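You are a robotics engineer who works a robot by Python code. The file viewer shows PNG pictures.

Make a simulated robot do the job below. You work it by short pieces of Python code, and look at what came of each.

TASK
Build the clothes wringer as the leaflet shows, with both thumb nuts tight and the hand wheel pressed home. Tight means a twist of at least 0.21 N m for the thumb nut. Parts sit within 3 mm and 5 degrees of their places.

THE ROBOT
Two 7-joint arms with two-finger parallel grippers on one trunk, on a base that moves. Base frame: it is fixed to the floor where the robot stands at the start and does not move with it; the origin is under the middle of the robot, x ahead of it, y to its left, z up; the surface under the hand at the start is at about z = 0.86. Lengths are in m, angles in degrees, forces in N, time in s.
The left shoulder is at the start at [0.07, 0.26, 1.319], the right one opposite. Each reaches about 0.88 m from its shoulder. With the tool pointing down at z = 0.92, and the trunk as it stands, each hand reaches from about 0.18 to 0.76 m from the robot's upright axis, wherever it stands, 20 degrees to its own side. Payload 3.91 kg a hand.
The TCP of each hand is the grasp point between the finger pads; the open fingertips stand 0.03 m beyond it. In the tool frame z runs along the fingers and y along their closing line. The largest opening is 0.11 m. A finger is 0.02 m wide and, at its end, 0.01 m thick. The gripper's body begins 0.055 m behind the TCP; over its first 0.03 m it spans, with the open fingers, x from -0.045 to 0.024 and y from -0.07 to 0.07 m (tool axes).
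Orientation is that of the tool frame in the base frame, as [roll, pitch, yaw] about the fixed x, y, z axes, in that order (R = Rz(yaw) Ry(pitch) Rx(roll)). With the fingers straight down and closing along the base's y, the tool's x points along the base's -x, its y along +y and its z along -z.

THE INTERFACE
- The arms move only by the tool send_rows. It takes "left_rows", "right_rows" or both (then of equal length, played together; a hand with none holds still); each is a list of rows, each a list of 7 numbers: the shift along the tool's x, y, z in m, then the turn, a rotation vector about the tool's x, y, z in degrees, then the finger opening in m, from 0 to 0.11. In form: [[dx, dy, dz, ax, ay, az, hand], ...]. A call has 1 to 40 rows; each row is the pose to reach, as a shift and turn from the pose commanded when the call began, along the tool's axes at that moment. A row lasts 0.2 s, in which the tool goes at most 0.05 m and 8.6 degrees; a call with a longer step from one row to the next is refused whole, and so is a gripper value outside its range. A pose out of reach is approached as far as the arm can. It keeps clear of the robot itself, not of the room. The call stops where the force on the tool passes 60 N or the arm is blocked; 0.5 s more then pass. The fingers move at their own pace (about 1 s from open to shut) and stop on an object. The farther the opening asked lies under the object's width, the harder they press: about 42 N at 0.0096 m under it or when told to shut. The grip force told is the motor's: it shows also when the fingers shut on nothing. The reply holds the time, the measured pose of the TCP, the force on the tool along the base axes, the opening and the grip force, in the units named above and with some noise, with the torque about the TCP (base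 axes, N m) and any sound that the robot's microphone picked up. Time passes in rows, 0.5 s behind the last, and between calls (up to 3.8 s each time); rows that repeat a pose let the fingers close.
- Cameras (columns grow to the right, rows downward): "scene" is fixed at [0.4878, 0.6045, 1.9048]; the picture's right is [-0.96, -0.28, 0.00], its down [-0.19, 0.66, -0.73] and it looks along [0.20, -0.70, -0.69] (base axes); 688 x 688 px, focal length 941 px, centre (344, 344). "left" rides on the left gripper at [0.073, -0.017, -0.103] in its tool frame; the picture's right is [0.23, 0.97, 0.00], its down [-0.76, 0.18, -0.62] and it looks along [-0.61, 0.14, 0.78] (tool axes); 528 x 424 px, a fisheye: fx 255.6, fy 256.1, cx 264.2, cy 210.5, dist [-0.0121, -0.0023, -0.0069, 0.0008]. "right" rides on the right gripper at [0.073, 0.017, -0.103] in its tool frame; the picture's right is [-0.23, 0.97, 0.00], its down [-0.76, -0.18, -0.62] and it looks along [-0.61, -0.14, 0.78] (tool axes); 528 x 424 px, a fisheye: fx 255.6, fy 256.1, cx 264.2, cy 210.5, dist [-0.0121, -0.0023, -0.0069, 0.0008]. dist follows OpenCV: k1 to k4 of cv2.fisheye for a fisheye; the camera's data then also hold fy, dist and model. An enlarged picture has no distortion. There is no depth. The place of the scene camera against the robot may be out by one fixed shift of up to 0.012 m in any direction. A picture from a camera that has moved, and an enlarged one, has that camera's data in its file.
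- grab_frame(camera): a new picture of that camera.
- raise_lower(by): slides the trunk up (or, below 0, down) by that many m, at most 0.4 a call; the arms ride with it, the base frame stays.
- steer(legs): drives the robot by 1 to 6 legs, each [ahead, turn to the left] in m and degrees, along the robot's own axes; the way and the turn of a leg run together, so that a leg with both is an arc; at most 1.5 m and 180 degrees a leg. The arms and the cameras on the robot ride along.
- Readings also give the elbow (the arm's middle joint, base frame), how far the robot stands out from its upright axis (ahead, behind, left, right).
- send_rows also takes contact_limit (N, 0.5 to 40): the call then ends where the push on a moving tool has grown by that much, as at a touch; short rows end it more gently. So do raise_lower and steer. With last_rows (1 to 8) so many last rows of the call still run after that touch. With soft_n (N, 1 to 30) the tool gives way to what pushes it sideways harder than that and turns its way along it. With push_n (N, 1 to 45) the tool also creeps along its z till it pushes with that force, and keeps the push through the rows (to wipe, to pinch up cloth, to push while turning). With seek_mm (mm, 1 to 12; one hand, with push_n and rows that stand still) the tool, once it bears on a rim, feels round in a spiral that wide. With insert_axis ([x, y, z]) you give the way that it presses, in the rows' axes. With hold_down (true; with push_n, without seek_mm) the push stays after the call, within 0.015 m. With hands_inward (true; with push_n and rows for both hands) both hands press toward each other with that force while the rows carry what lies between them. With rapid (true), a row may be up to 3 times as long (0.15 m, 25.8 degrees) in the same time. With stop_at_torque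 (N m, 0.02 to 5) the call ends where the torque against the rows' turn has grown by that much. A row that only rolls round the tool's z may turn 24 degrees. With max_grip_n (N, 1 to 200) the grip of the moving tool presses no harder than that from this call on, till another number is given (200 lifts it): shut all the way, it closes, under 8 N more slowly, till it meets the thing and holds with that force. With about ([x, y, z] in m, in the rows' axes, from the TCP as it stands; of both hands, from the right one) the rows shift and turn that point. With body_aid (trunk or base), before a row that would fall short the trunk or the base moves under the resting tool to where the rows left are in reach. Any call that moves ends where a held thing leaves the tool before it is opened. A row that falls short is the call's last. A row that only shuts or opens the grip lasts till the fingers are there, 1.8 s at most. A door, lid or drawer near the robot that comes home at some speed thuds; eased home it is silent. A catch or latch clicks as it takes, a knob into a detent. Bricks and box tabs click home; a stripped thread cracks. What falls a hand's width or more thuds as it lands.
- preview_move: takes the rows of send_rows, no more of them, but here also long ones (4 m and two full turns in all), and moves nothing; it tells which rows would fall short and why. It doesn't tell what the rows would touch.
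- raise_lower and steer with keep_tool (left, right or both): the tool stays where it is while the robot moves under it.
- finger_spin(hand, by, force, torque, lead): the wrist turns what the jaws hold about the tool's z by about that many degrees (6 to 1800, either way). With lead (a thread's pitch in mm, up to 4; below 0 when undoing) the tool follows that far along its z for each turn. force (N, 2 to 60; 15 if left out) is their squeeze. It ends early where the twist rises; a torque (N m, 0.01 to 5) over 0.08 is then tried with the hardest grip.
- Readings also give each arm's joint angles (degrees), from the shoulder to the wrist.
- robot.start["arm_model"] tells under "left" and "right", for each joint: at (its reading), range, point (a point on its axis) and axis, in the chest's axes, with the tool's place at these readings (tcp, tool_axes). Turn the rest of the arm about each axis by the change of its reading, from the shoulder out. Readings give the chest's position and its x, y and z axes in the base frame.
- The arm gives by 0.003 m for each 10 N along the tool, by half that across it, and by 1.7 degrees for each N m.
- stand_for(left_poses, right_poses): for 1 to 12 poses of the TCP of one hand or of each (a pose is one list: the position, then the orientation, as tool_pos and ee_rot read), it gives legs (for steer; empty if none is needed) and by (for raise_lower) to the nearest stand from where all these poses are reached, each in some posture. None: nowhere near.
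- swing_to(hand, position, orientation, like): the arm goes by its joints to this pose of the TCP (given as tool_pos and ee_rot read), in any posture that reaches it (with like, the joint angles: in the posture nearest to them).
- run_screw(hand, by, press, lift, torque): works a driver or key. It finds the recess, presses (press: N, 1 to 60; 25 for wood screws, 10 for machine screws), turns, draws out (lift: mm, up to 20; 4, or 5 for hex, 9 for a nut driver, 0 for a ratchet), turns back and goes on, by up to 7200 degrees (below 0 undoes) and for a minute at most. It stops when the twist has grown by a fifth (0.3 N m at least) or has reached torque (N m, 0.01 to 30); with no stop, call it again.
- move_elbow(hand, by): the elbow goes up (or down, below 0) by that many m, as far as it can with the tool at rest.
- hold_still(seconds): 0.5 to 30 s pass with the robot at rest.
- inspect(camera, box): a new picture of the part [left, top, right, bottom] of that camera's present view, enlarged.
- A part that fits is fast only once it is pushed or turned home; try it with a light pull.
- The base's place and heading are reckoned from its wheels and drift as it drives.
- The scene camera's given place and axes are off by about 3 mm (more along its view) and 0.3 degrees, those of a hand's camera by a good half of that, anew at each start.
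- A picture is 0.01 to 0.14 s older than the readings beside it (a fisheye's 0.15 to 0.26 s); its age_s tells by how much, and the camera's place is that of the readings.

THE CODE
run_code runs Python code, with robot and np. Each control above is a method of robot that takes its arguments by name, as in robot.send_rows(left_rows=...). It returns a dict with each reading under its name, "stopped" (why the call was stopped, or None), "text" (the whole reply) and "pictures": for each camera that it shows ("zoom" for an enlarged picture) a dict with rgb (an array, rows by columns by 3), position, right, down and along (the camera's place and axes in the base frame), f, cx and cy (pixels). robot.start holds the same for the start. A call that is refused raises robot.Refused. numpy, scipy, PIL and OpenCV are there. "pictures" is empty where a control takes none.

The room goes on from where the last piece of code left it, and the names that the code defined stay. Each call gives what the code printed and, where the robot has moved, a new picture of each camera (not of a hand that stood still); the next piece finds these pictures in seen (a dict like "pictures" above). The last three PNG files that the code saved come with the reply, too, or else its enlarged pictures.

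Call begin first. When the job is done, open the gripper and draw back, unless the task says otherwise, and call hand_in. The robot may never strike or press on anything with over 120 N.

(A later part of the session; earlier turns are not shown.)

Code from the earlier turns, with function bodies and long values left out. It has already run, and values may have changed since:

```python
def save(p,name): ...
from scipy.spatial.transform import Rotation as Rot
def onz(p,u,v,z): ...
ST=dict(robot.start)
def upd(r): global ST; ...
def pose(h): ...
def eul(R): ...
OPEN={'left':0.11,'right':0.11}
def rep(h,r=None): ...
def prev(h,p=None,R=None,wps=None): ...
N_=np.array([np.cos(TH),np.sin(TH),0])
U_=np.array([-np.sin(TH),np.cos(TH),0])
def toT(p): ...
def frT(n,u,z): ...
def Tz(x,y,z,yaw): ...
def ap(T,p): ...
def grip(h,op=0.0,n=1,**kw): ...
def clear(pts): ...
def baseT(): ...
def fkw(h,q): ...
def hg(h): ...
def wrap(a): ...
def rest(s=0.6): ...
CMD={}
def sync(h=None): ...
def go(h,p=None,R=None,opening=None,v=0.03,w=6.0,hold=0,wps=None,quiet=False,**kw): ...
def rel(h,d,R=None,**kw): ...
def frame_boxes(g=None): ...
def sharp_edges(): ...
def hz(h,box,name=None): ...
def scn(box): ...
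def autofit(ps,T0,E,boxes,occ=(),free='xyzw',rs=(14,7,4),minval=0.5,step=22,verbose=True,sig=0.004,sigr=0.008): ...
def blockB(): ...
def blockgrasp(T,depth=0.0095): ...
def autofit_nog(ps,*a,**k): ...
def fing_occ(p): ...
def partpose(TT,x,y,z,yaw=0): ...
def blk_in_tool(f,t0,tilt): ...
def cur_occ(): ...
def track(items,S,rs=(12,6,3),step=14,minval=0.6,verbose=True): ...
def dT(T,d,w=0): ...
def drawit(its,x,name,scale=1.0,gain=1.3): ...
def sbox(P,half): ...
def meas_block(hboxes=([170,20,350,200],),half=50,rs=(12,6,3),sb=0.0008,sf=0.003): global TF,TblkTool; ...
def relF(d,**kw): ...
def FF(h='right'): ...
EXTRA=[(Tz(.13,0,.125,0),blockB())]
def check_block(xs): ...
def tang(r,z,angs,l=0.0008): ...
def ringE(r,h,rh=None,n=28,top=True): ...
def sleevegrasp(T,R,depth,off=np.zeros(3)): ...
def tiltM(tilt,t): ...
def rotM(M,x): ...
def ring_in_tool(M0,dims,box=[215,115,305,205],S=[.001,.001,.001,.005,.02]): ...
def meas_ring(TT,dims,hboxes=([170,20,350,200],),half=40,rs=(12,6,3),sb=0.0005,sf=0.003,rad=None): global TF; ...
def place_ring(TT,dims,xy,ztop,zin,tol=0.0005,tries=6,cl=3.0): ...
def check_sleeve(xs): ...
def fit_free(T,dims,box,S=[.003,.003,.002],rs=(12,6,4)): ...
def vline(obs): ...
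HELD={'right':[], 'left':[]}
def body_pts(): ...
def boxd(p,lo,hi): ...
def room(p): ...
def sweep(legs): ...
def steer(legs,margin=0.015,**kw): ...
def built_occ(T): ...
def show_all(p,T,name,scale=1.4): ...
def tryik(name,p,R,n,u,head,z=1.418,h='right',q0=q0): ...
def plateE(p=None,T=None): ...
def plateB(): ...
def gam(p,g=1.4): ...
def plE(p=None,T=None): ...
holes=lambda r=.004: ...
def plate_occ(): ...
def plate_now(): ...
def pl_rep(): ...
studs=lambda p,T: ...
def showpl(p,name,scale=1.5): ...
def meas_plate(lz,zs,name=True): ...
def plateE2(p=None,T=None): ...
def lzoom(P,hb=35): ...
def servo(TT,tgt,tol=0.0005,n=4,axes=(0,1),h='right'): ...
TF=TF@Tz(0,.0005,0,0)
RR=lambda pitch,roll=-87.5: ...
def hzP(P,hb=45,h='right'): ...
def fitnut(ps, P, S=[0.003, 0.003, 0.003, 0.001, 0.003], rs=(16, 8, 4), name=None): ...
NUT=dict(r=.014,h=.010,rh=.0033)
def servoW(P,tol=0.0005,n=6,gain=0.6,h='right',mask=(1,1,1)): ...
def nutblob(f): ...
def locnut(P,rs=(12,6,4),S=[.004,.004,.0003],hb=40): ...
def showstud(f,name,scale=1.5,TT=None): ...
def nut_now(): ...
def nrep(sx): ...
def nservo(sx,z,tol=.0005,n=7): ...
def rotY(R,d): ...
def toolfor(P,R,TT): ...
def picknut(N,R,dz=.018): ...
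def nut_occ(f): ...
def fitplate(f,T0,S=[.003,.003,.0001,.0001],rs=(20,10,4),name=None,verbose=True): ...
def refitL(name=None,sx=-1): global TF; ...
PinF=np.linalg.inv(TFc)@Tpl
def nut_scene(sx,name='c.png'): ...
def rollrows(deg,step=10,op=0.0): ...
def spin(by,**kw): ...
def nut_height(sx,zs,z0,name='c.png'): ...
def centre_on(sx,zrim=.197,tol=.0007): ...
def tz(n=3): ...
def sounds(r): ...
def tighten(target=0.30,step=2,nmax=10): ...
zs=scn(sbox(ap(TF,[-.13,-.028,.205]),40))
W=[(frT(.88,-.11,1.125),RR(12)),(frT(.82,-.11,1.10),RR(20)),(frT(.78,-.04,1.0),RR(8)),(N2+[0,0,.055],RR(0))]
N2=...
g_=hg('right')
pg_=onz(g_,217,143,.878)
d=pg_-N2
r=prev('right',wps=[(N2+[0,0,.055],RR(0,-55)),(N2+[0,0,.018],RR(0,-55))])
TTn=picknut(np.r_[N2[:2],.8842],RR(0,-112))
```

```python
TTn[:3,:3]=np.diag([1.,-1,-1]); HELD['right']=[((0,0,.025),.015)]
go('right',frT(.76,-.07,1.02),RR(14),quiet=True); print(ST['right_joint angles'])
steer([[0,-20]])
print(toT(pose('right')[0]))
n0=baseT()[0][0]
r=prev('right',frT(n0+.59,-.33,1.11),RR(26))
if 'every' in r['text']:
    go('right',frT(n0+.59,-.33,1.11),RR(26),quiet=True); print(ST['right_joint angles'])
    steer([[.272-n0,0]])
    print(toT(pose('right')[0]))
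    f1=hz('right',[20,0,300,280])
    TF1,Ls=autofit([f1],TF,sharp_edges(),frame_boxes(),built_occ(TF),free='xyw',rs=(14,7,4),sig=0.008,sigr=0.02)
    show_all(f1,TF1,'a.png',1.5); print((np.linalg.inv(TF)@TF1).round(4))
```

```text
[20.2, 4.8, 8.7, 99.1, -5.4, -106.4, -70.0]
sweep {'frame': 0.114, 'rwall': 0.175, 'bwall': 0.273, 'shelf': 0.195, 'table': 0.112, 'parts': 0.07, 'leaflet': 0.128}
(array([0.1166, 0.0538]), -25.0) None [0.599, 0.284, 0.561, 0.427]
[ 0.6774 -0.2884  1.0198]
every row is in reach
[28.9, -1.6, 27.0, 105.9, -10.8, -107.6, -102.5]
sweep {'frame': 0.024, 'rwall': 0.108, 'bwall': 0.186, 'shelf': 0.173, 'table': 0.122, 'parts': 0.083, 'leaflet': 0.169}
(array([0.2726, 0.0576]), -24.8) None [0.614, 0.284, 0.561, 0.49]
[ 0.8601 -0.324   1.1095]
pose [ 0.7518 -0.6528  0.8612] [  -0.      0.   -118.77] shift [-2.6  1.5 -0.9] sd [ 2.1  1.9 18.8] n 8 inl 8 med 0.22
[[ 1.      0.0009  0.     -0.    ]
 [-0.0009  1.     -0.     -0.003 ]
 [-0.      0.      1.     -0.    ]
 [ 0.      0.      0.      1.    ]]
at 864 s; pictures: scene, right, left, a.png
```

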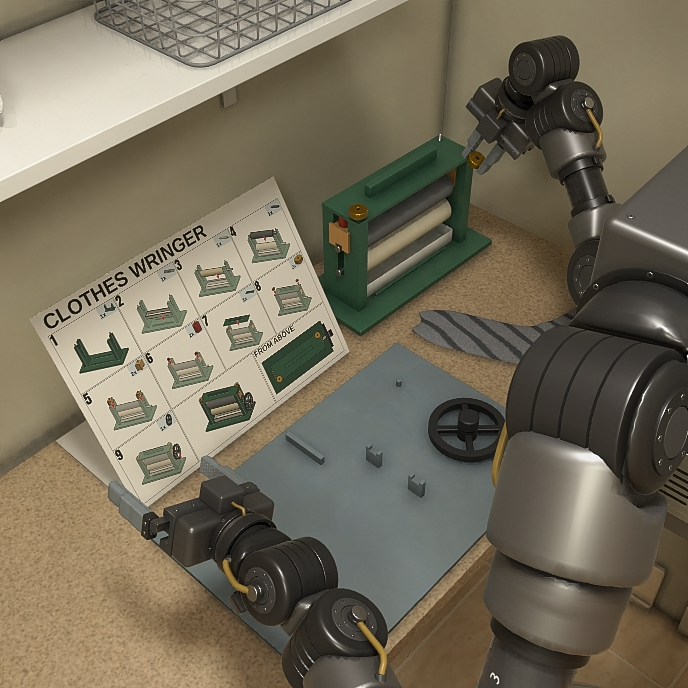

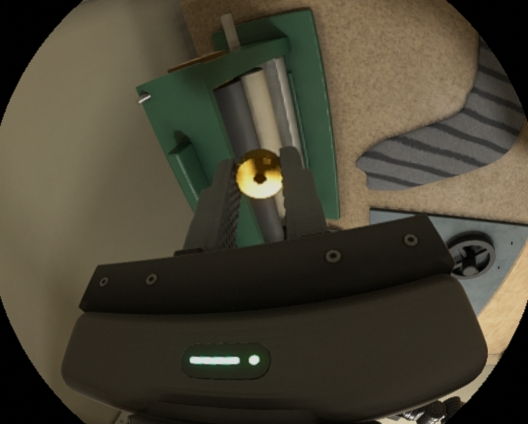

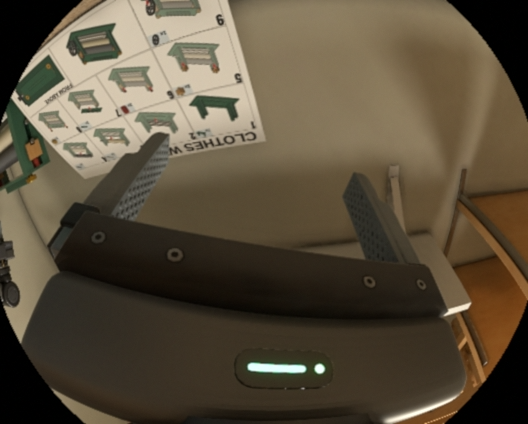

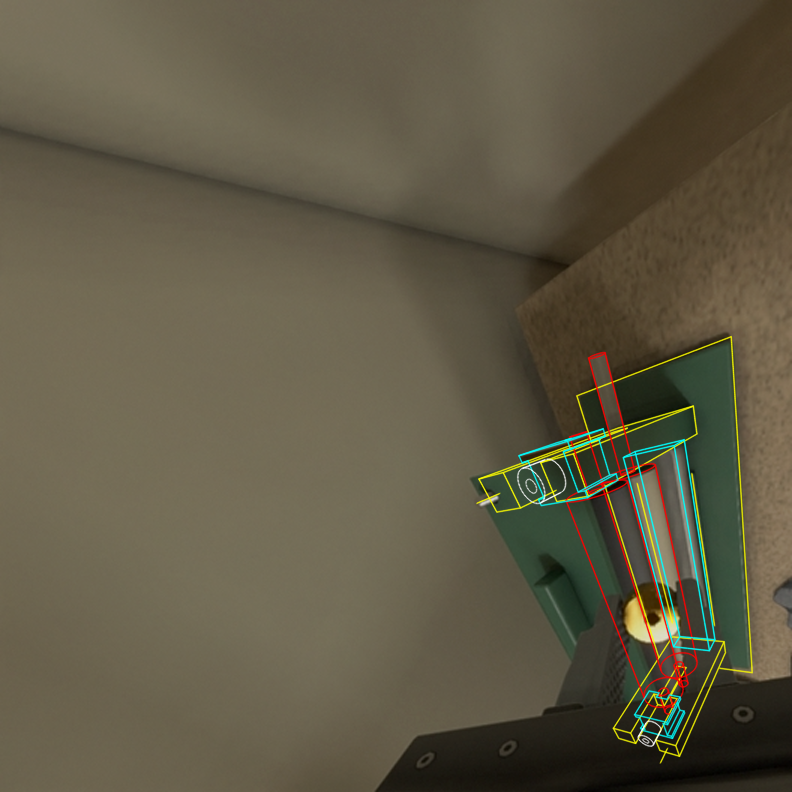

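```python
TF=TF1
W=[(ap(TF,[.11,-.04,.262]),RR(12)),(ap(TF,[.112,.028,.256]),RR(0)),(ap(TF,[.112,.028,.246]),RR(0))]
r=prev('right',wps=W+[(ap(TF,[.13,.028,.246]),RR(0)),(ap(TF,[.13,.028,.225]),RR(0)),(None,RR(0,0)),(None,RR(0,90))])
if 'every' in r['text']:
    go('right',wps=W,v=0.015,w=4); rest(0.7); print(ST['right_joint angles'],toT(ST['right_elbow']),clear(fkw('right',ST['right_joint angles'])[2].tolist() and np.vstack([fkw('right',ST['right_joint angles'])[2],pose('right')[0]])))
    nrep(1)
    f3=hzP(ap(TF,[.125,.028,.2]),32); showstud(f3,'a.png')
    fw_=hzP(ap(TF,[.125,.01,.19]),65); 
    Tpl=fitplate(fw_,TF@PinF,name='c.png')
    zs=scn(sbox(ap(TF,[.125,.028,.21]),40)); showstud(zs,'b.png',1.2,TTn)
```

```text
every row is in reach
right t 866.3 pos [0.7187, -0.7634, 1.1085] rot [-179.8, -0.2, -119.0] F [0.2, 0.1, -0.3] T [-0.02, 0.0, -0.04] op 0.0252 gf 23.5 stop None
   >> right joints allow a turn about the tool's z of: [310.0, -110.0] | stops so far: 1, the hardest at 63 N
[60.5, 14.2, 9.9, 40.3, -9.8, -101.7, -93.4] [ 0.6823 -0.2935  1.2658] [0.1079 0.0611 0.166  0.3293]
nut off stud [-17.3  -3.4] bottom over plate 28.3 axis [-0.004 -0.002  1.   ] F [ 0.   0.4 -1.1] Tq [-0.03 -0.04 -0.  ]
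x [-0.6  1.5 -0.  -0. ] sd [0.1 0.1 0.1 0.1] [(42, 42)]
at 867 s; pictures: scene, right, a.png, c.png, b.png
```

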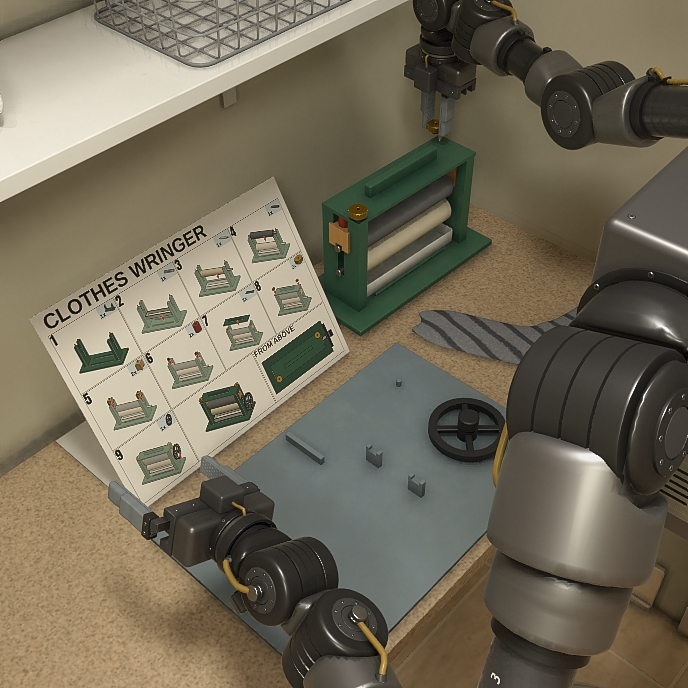

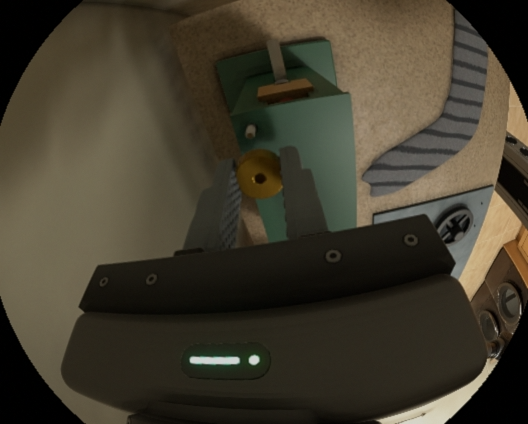

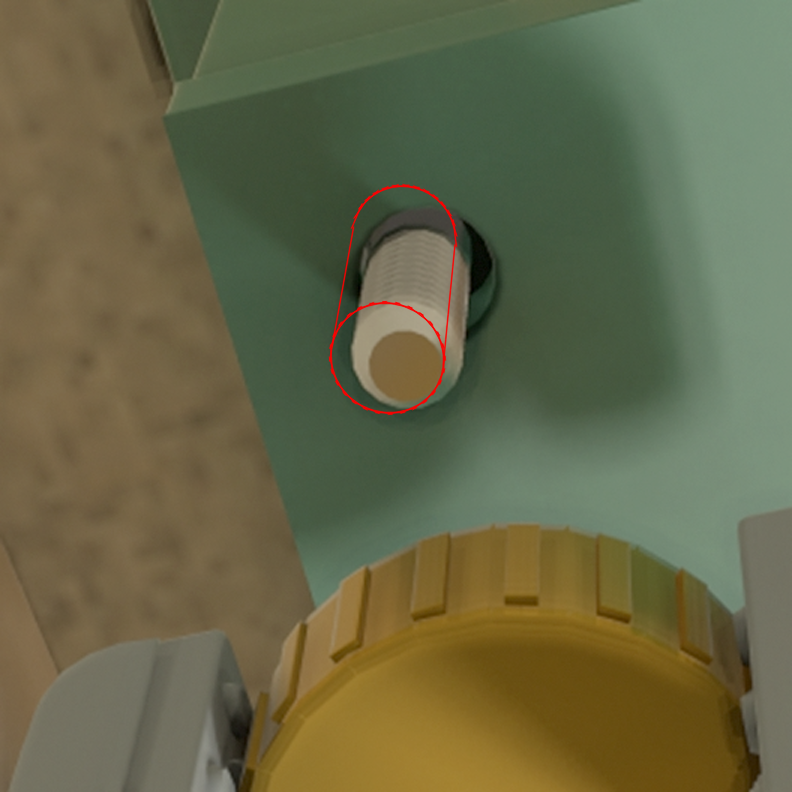

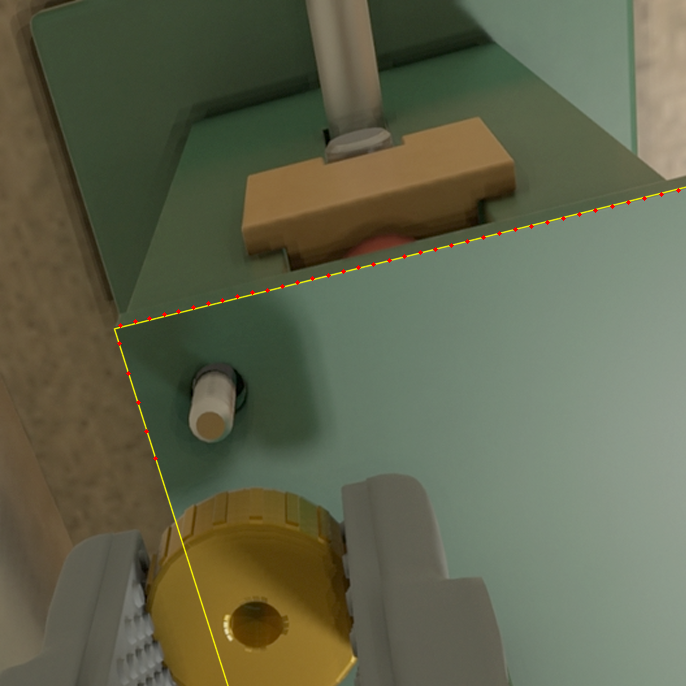

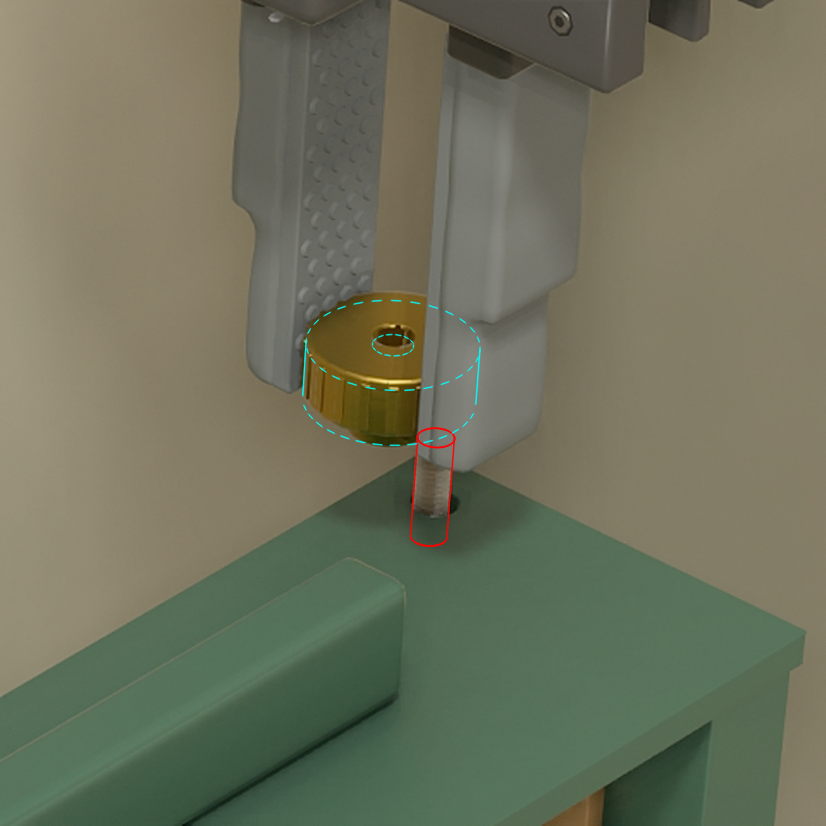

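```python
TF[:2,3]+=(onz(f3,407/1.5,366/1.5,TF[2,3]+.2035)-ap(TF,[.13,.028,.2035]))[:2]
PinF_L=PinF.copy(); PinF=np.linalg.inv(TF)@Tpl; print(PinF[:3,3])
go('right',CMD['right'][0]+TF[:3,:3]@(np.array([.13,.028,.215])-nut_now()[:3,3]),v=0.008,quiet=True,contact_limit=3); rest(0.6)
for i in range(7):
    f=refitL('b.png',1); d=nrep(1); nut_scene(1)
    if np.abs(d[:2]).max()<.0006: break
    relF([-d[0]*.5,-d[1]*.5,0],quiet=True); rest(0.5)
```

```text
[-0.     -0.0006  0.191 ]
  frame shift [-1.2  1.4  0. ]
nut off stud [-0.8  1.9] bottom over plate 23.3 axis [-0.004 -0.002  1.   ] F [-0.1 -1.1 -0.5] Tq [0.01 0.02 0.01]
  scene: nut off stud [-0.4  1.7 23.3]
  frame shift [ 1.2  0.  -0. ]
nut off stud [0.5 1.3] bottom over plate 23.3 axis [-0.004 -0.002  1.   ] F [ 0.  -0.4 -0.6] Tq [ 0.01  0.   -0.03]
  scene: nut off stud [ 1.6  0.9 23.3]
  frame shift [-0.6  0.9  0. ]
nut off stud [-0.1  0. ] bottom over plate 23.0 axis [-0.004 -0.002  1.   ] F [0.6 0.6 0. ] Tq [ 0.02 -0.01 -0.01]
  scene: nut off stud [ 0.8  0.2 23. ]
at 871 s; pictures: scene, right, b.png, c.png
```

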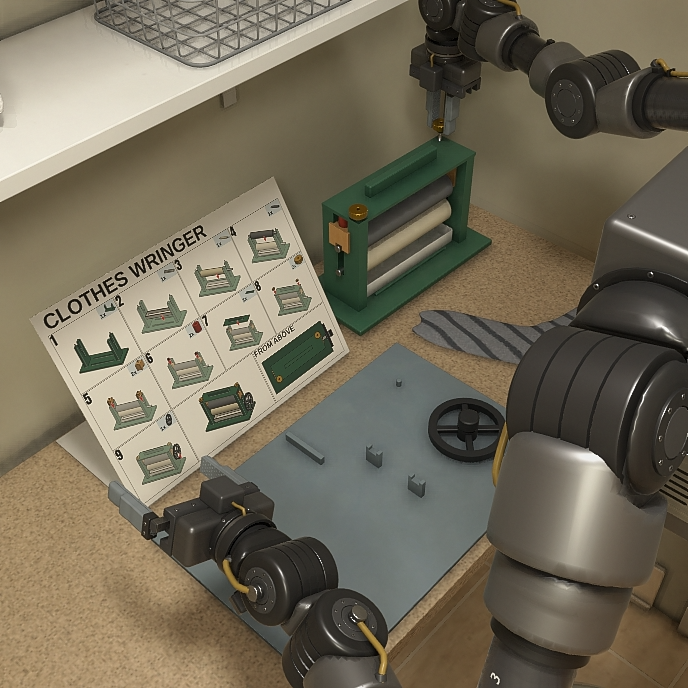

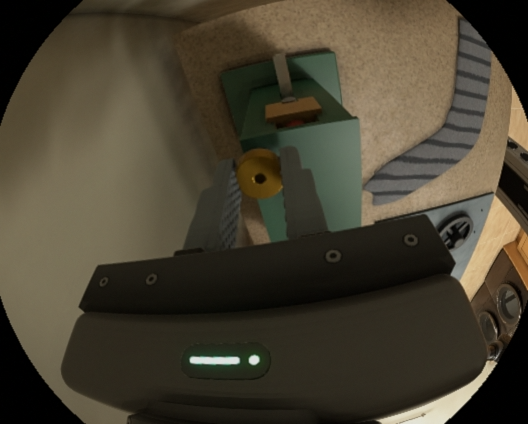

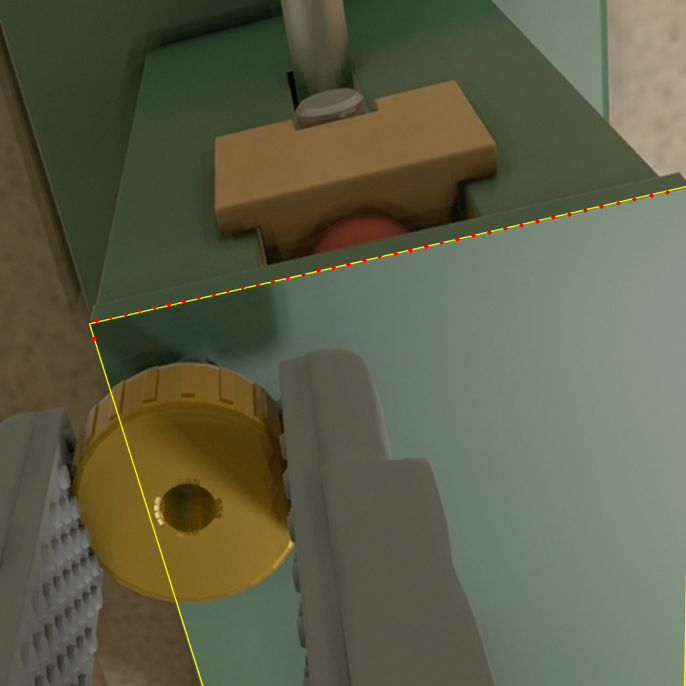

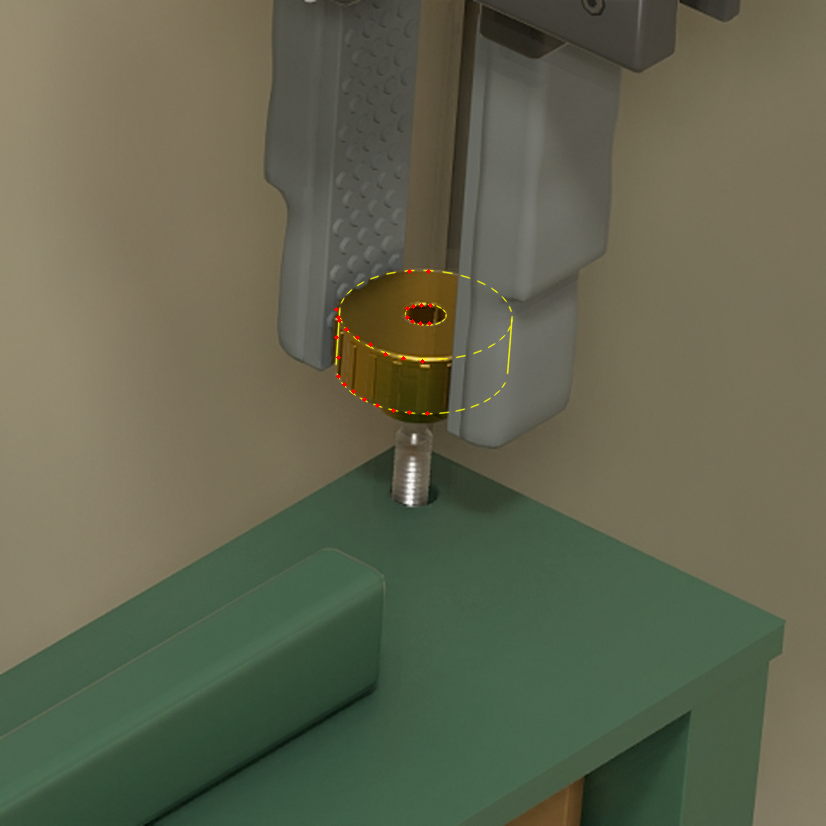

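```python
r=relF([-.0002,0,-.016],v=0.0006,contact_limit=2.5); rest(0.5)
f=refitL('b.png',1); d=nrep(1); nut_scene(1)
```

```text
right t 875.9 pos [0.7156, -0.7792, 1.0911] rot [-179.9, -0.3, -119.0] F [-0.7, -0.3, 0.4] T [0.0, 0.03, -0.01] op 0.0252 gf 23.9 stop stopped in row 24 (right hand): the force on the tool changed by as much as was asked; the commanded pose now lies on the row's line, as far along as the tool got
   >> right joints allow a turn about the tool's z of: [310.0, -100.0] | stops so far: 1, the hardest at 63 N | stopped in row 24 (right hand): the force on the tool changed by as much as was asked; the commanded pose now lies on the row's line, as far along as the tool got
  frame shift [-0.6 -0.   0. ]
nut off stud [ 0.4 -0.1] bottom over plate 10.9 axis [-0.005 -0.002  1.   ] F [1.5 1.5 1.3] Tq [-0.1  -0.07  0.05]
  scene: nut off stud [-0.6 -0.5 10.8]
at 876 s; pictures: scene, right, b.png, c.png
```

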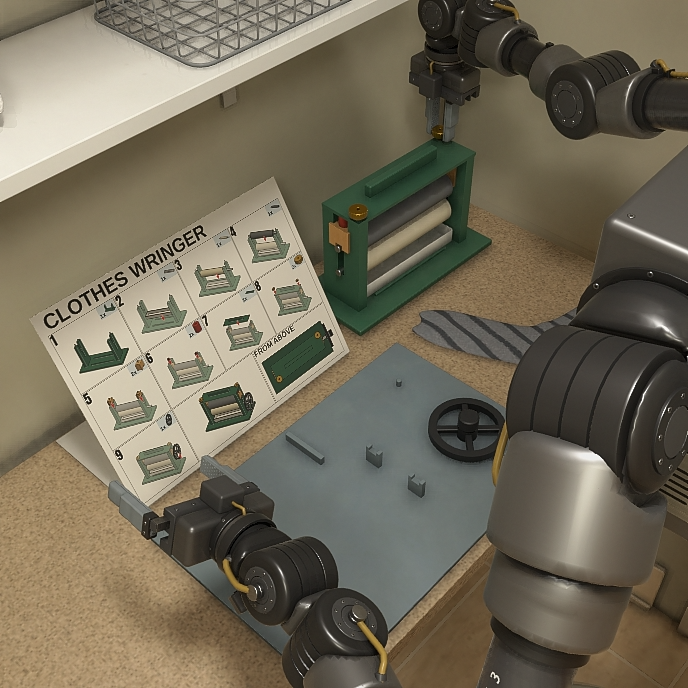

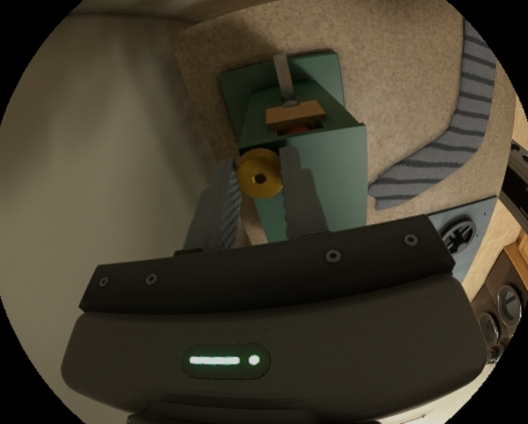

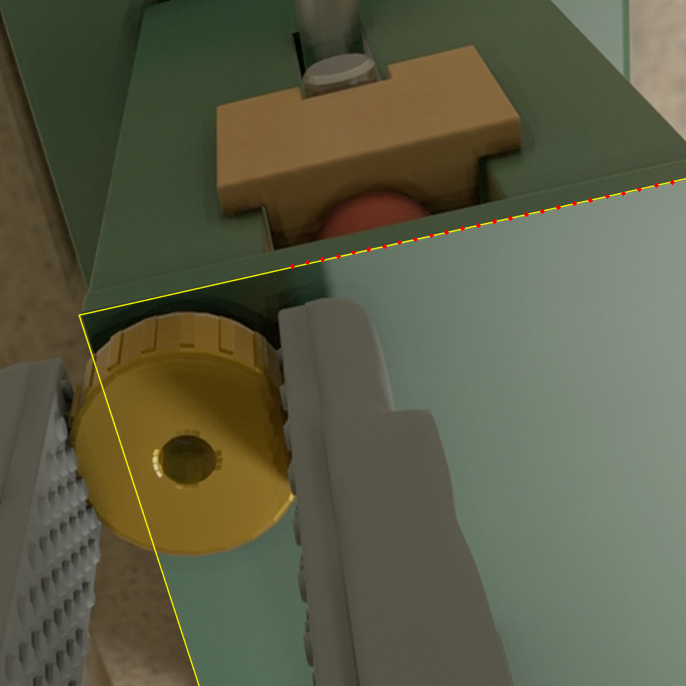

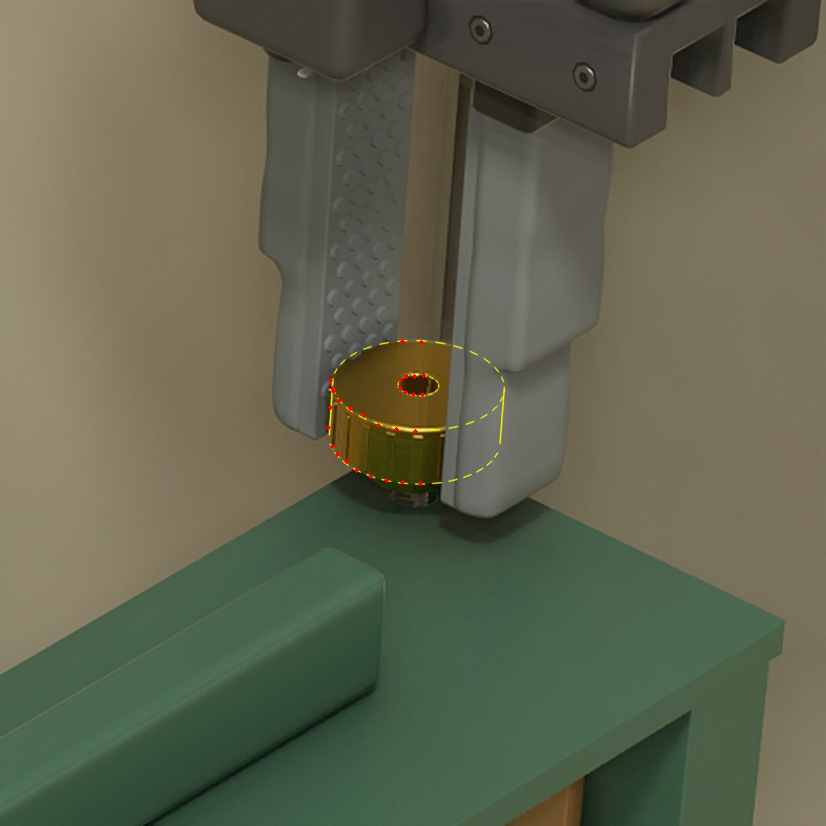

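```python
Pst=CMD['right'][0].copy(); Rst=CMD['right'][1].copy()
r=upd(robot.send_rows(right_rows=rollrows(180,9),push_n=3,stop_at_torque=0.15)); sync('right'); rep('right',r); rest(0.5); nrep(1)
def armclear(h='right'):
    pts=fkw(h,ST[h+'_joint angles'])[2]; return clear(np.vstack([pts,pose(h)[0]])).round(3)
print(ST['right_joint angles'],armclear())
zs=scn(sbox(ap(TF,[.13,.028,.205]),40)); nut_height(1,zs,.201)
```

```text
right t 880.9 pos [0.7152, -0.7796, 1.0901] rot [180.0, -0.2, 61.1] F [3.4, -0.9, 3.4] T [0.03, -0.02, 0.05] op 0.0252 gf 23.9 stop None
   >> right joints allow a turn about the tool's z of: [130.0, -280.0] | stops so far: 1, the hardest at 63 N
nut off stud [ 0.3 -0.6] bottom over plate 9.9 axis [ 0.003 -0.     1.   ] F [-0.3  3.2  3.6] Tq [-0.03  0.02  0.02]
[73.3, 12.2, 8.2, 10.7, 36.7, -83.0, 43.6] [0.092 0.059 0.118 0.31 ]
  rim bottom over plate 10.0 [-0.  0.]
at 881 s; pictures: scene, right, c.png
```

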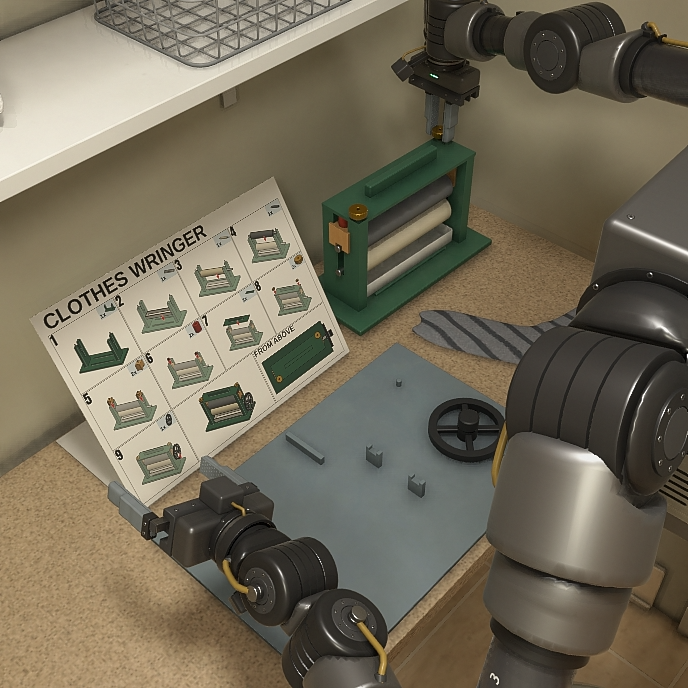

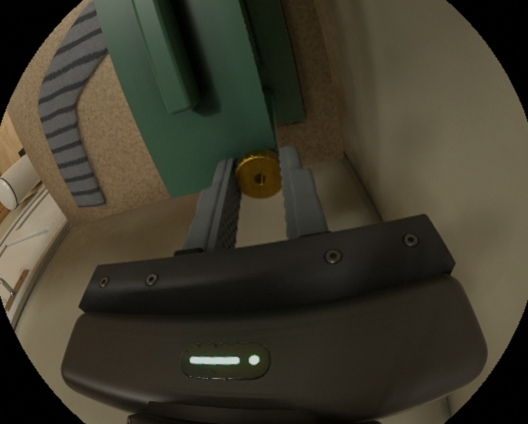

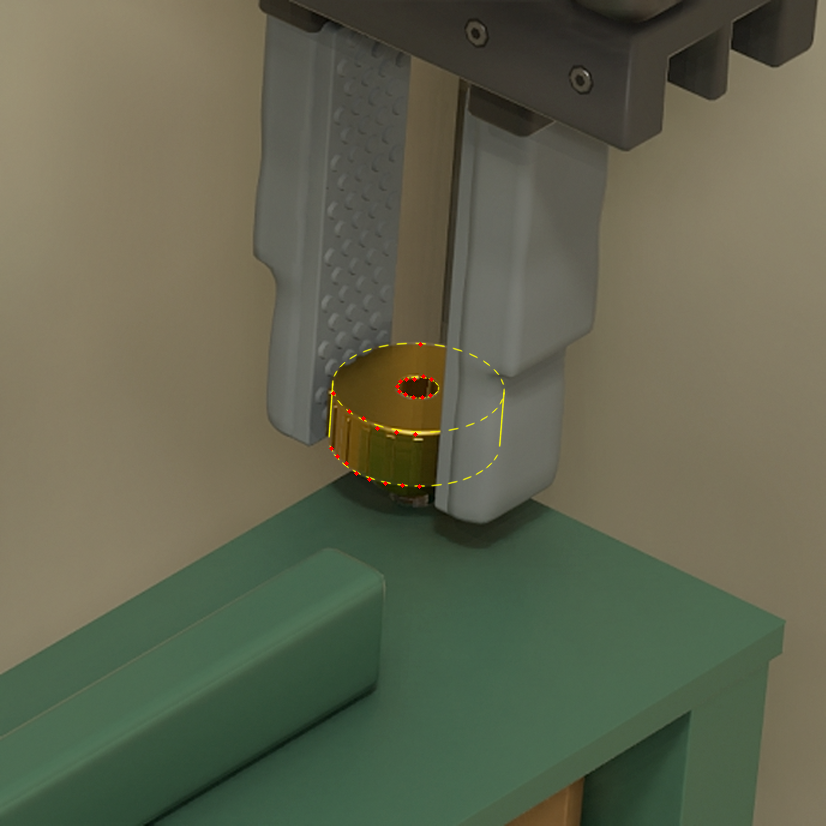

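```python
def rollR(R,d): return R@Rot.from_euler('z',d,degrees=True).as_matrix()
def stroke(zrim,deg=180,tq=0.14,gn=25):
    grip_(0.039)
    P=np.r_[Pst[:2],TF[2,3]+.191+zrim+.0285]
    a=np.degrees(Rot.from_matrix(Rst.T@CMD['right'][1]).as_rotvec()[2]); a=a+360 if a<-90 else a
    go('right',wps=[(P,rollR(Rst,a/2)),(P,Rst)],w=8.4 if 0 else 8.5,quiet=True,hold=1)
    grip_(0.0,max_grip_n=gn)
    n=int(np.ceil(deg/8.5)); rows=[[0,0,0.001*deg/360*(i+1)/n,0,0,float(deg*(i+1)/n),0.0] for i in range(n)]
    r=upd(robot.send_rows(right_rows=rows,stop_at_torque=tq)); sync('right')
    print('z',round(pose('right')[0][2],4),'yaw',round(eul(pose('right')[1])[2]),'op',ST['right_opening'],'F',ST['right_force'],'Tz',ST['right_ft_torque'][2],r['stopped'],sounds(r),'reach' if 'out of reach' in r['text'] else '',armclear())
    return r
def grip_(op,n=1,h='right',**kw):
    OPEN[h]=op; return upd(robot.send_rows(**{h+'_rows':[[0,0,0,0,0,0,op]]*n},**kw))
zr=.010
for k in range(4):
    r=stroke(zr); zr-=.0005
    if r['stopped']: break
rest(0.5); zs=scn(sbox(ap(TF,[.13,.028,.205]),40)); nut_height(1,zs,.191+zr)
```

```text
z 1.0892 yaw 61 op 0.0253 F [2.3, -4.0, -0.7] Tz 0.04 None []  [0.094 0.058 0.124 0.309]
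z 1.0894 yaw 61 op 0.0254 F [2.5, -0.8, 3.1] Tz 0.02 None []  [0.093 0.06  0.125 0.31 ]
z 1.0905 yaw 61 op 0.0251 F [4.2, -2.7, 1.0] Tz 0.02 None []  [0.091 0.06  0.128 0.309]
z 1.0871 yaw 61 op 0.025 F [2.3, -4.5, 0.0] Tz 0.0 None []  [0.095 0.061 0.125 0.307]
  rim bottom over plate 7.9 [-0.  0.]
at 930 s; pictures: scene, c.png
```

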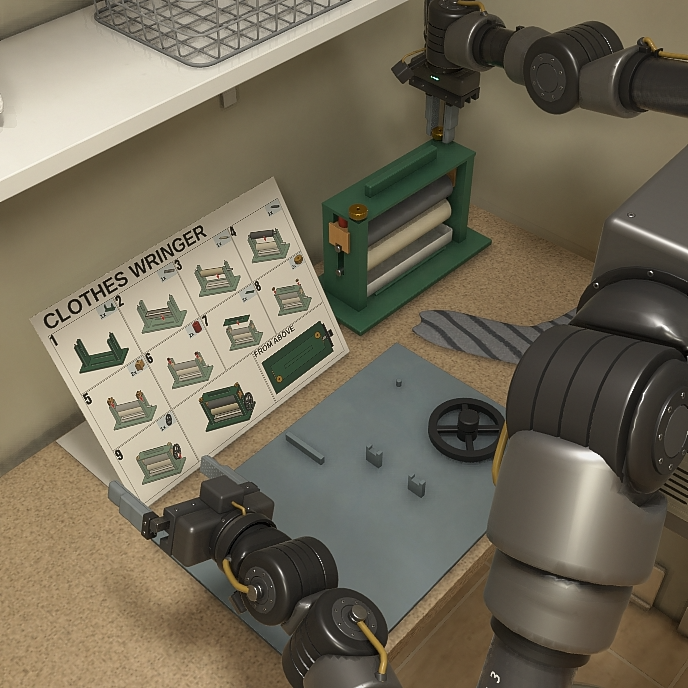

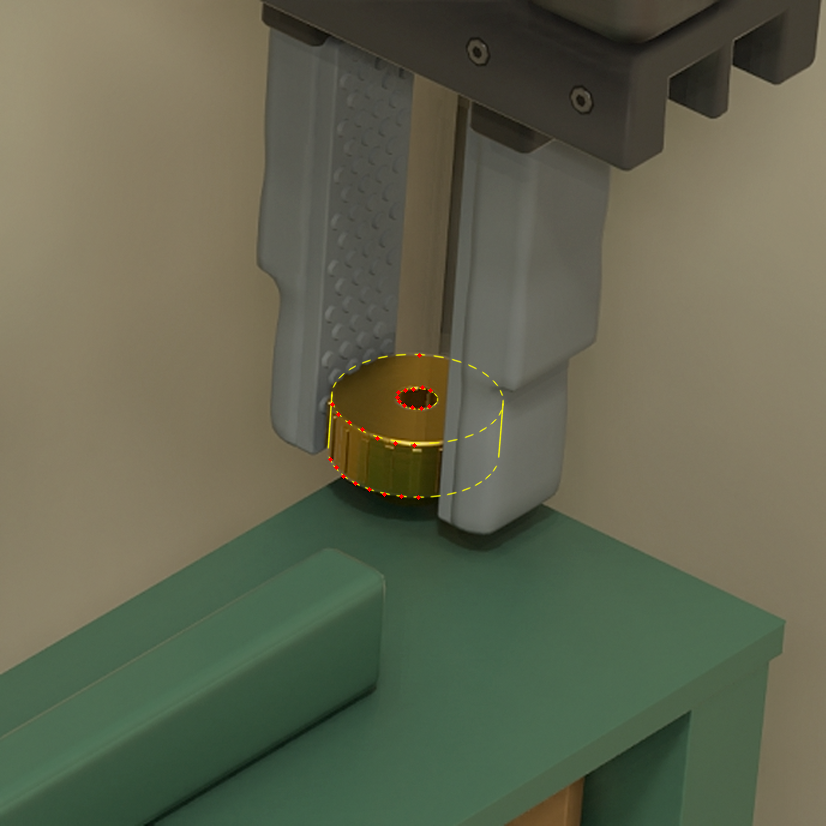

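```python
for k in range(5):
    r=stroke(zr); zr=max(zr-.0005,.006)
    if r['stopped']: break
rest(0.5); zs=scn(sbox(ap(TF,[.13,.028,.205]),40)); nut_height(1,zs,.191+zr)
print(ST['right_joint angles'])
```

```text
z 1.0886 yaw 61 op 0.0252 F [-1.9, -1.9, 0.2] Tz 0.04 None []  [0.092 0.06  0.127 0.308]
z 1.0874 yaw 61 op 0.0252 F [-4.0, -4.4, 1.4] Tz 0.0 None []  [0.092 0.06  0.126 0.309]
z 1.087 yaw 61 op 0.0252 F [-7.4, -9.7, -0.3] Tz 0.13 None []  [0.091 0.06  0.126 0.307]
z 1.0877 yaw -135 op 0.0253 F [-0.6, -1.2, 0.4] Tz -0.07 stopped in row 3 (right hand): the torque grew by the amount asked; the commanded pose is now the measured one []  [0.077 0.058 0.183 0.308]
  rim bottom over plate 6.7 [-0.   0.1]
[66.0, 18.2, 8.9, 23.7, -29.7, -91.1, -60.4]
at 976 s; pictures: scene, right, c.png
```

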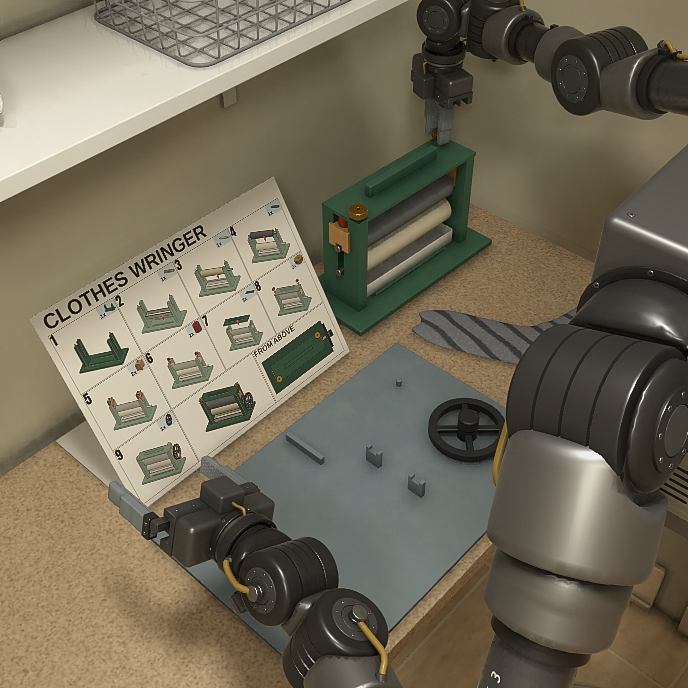

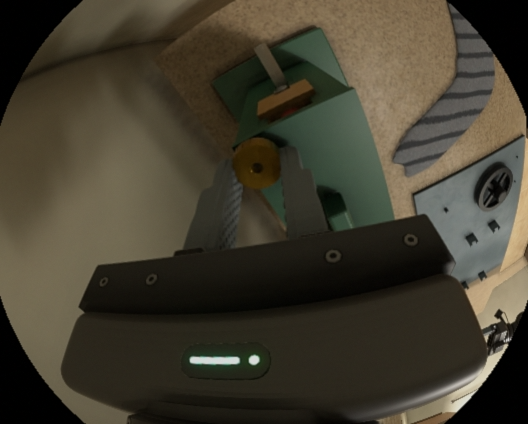

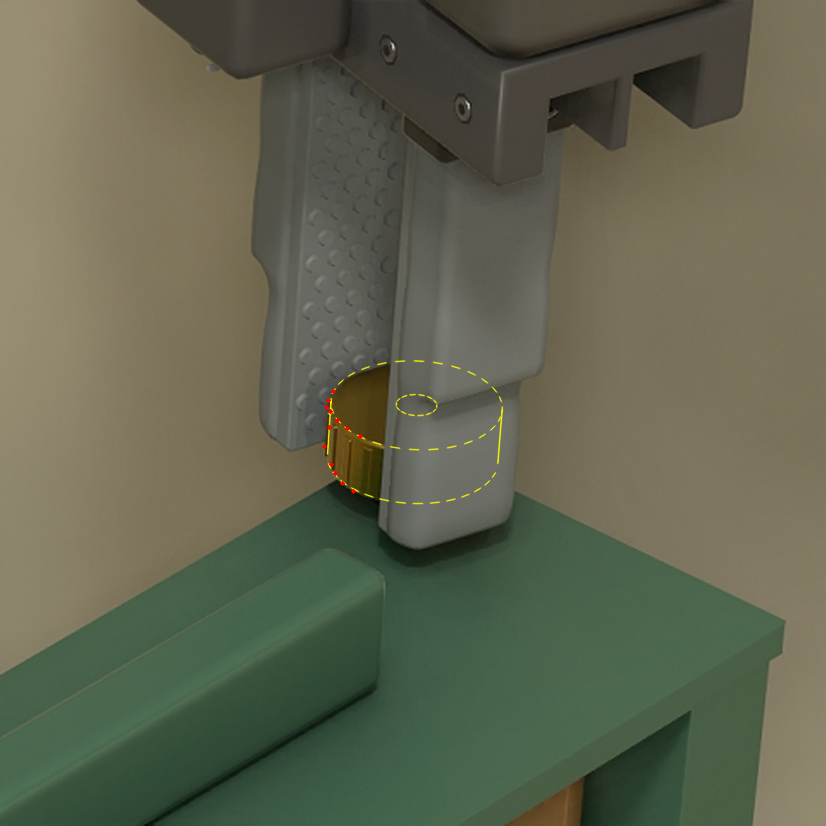

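```python
def nut_in_tool(zrim,sx=1,name='a.png'):
    N=ap(TF,[sx*.13,sx*.028,.191+zrim+.01]); f=hzP(N,42); c=nutblob(f)
    N=onz(f,c[0],c[1],N[2]-.005)+[0,0,.005]; T0=Tz(*(N-[0,0,.01]),0)
    it=dict(p=f,T=lambda x:dT(T0,x),E=ringE(**NUT),minlen=2,occ=lambda x:[fing_occ(f)])
    x=track([it],[.003,.003,.002],rs=(20,10,5,3),verbose=False); drawit([it],x,name,1.3,1.2)
    return ap(np.linalg.inv(f['T']),N+x)
def centre_on(sx,zrim=.006,tol=.0008):
    for i in range(7):
        e=nut_in_tool(zrim,sx); print((e*1000).round(1),end=' ')
        e[2]-=.0185
        if np.abs(e[:2]).max()<tol and abs(e[2])<.0013: break
        rel('right',pose('right')[1]@e*(0.8 if np.abs(e).max()>.003 else .5),quiet=True); rest(0.5)
    print()
grip_(0.041); rest(0.5); sync('right')
go('right',None,Rst,quiet=True); rest(0.5)
centre_on(1,.0065)
zs=scn(sbox(ap(TF,[.13,.028,.205]),40)); nut_height(1,zs,.1975)
```

```text
[ 7.   0.9 19.8] [ 0.  -0.5 19.2] 
  rim bottom over plate 6.3 [-0.   0.1]
at 979 s; pictures: scene, right, a.png, c.png
```

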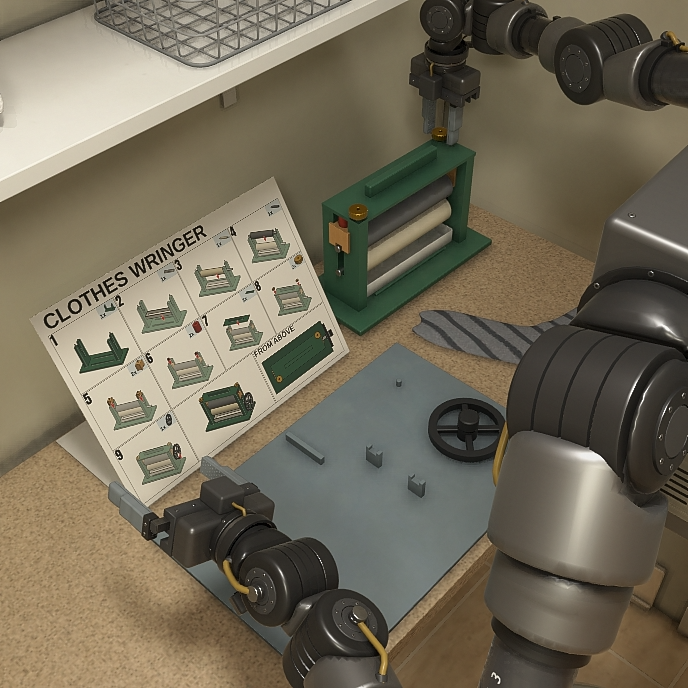

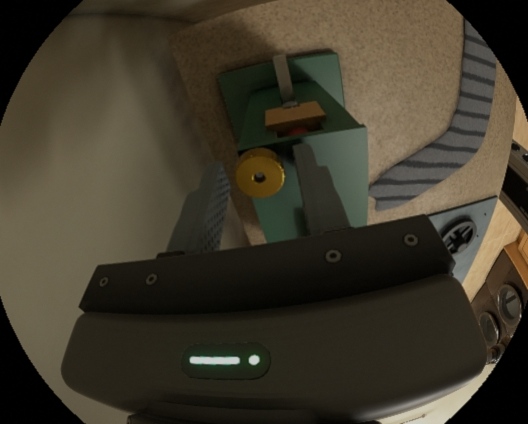

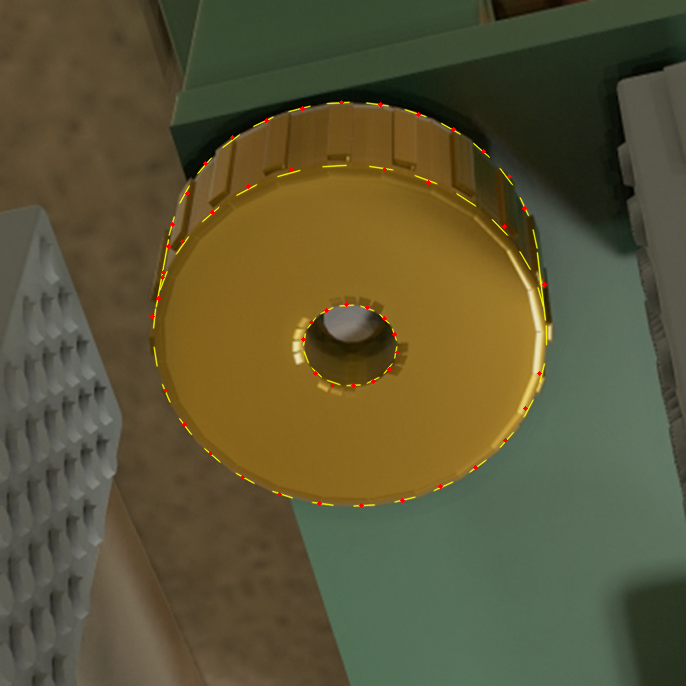

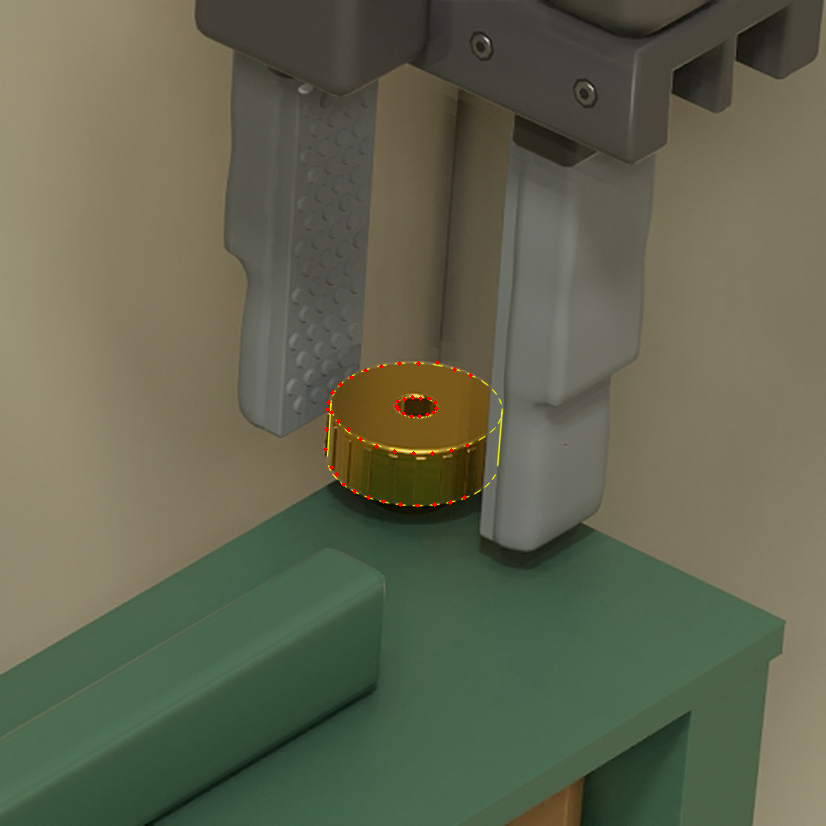

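```python
grip('right',0.0,2,max_grip_n=200); rest(0.6)
k0=hz('right',[225,135,295,205]); y0=eul(pose('right')[1])[2]
rows=[[0,0,0.0003*(i+1)/40,0,0,4.5*(i+1),0.0] for i in range(40)]
r=upd(robot.send_rows(right_rows=rows,stop_at_torque=0.2)); sync('right'); rep('right',r); print(sounds(r),'turned',wrap(y0-eul(pose('right')[1])[2])%360)
print(tz(2))
k1=hz('right',[225,135,295,205]); save(np.hstack([gam(k0,1.7)['rgb'],gam(k1,1.7)['rgb']]),'a.png')
zs=scn(sbox(ap(TF,[.13,.028,.205]),40)); nut_height(1,zs,.197)
```

```text
right t 980.1 pos [0.7151, -0.7788, 1.0886] rot [-179.9, -0.2, -119.1] F [0.1, -0.2, -0.2] T [0.01, -0.03, 0.0] op 0.0264 gf 42.1 stop None
   >> right joints allow a turn about the tool's z of: [300.0, -100.0] | stops so far: 1, the hardest at 63 N
right t 985.2 pos [0.7159, -0.7801, 1.087] rot [-179.9, -0.2, -158.5] F [-1.1, 0.4, 0.5] T [0.06, 0.0, -0.11] op 0.025 gf 42.2 stop stopped in row 11 (right hand): the torque grew by the amount asked; the commanded pose is now the measured one
   >> right joints allow a turn about the tool's z of: [260.0, -140.0] | stops so far: 1, the hardest at 63 N | stopped in row 11 (right hand): the torque grew by the amount asked; the commanded pose is now the measured one
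[] turned 39.400000000000034
-0.07500000000000001
  rim bottom over plate 6.4 [-0.  0.]
at 986 s; pictures: scene, right, a.png, c.png
```

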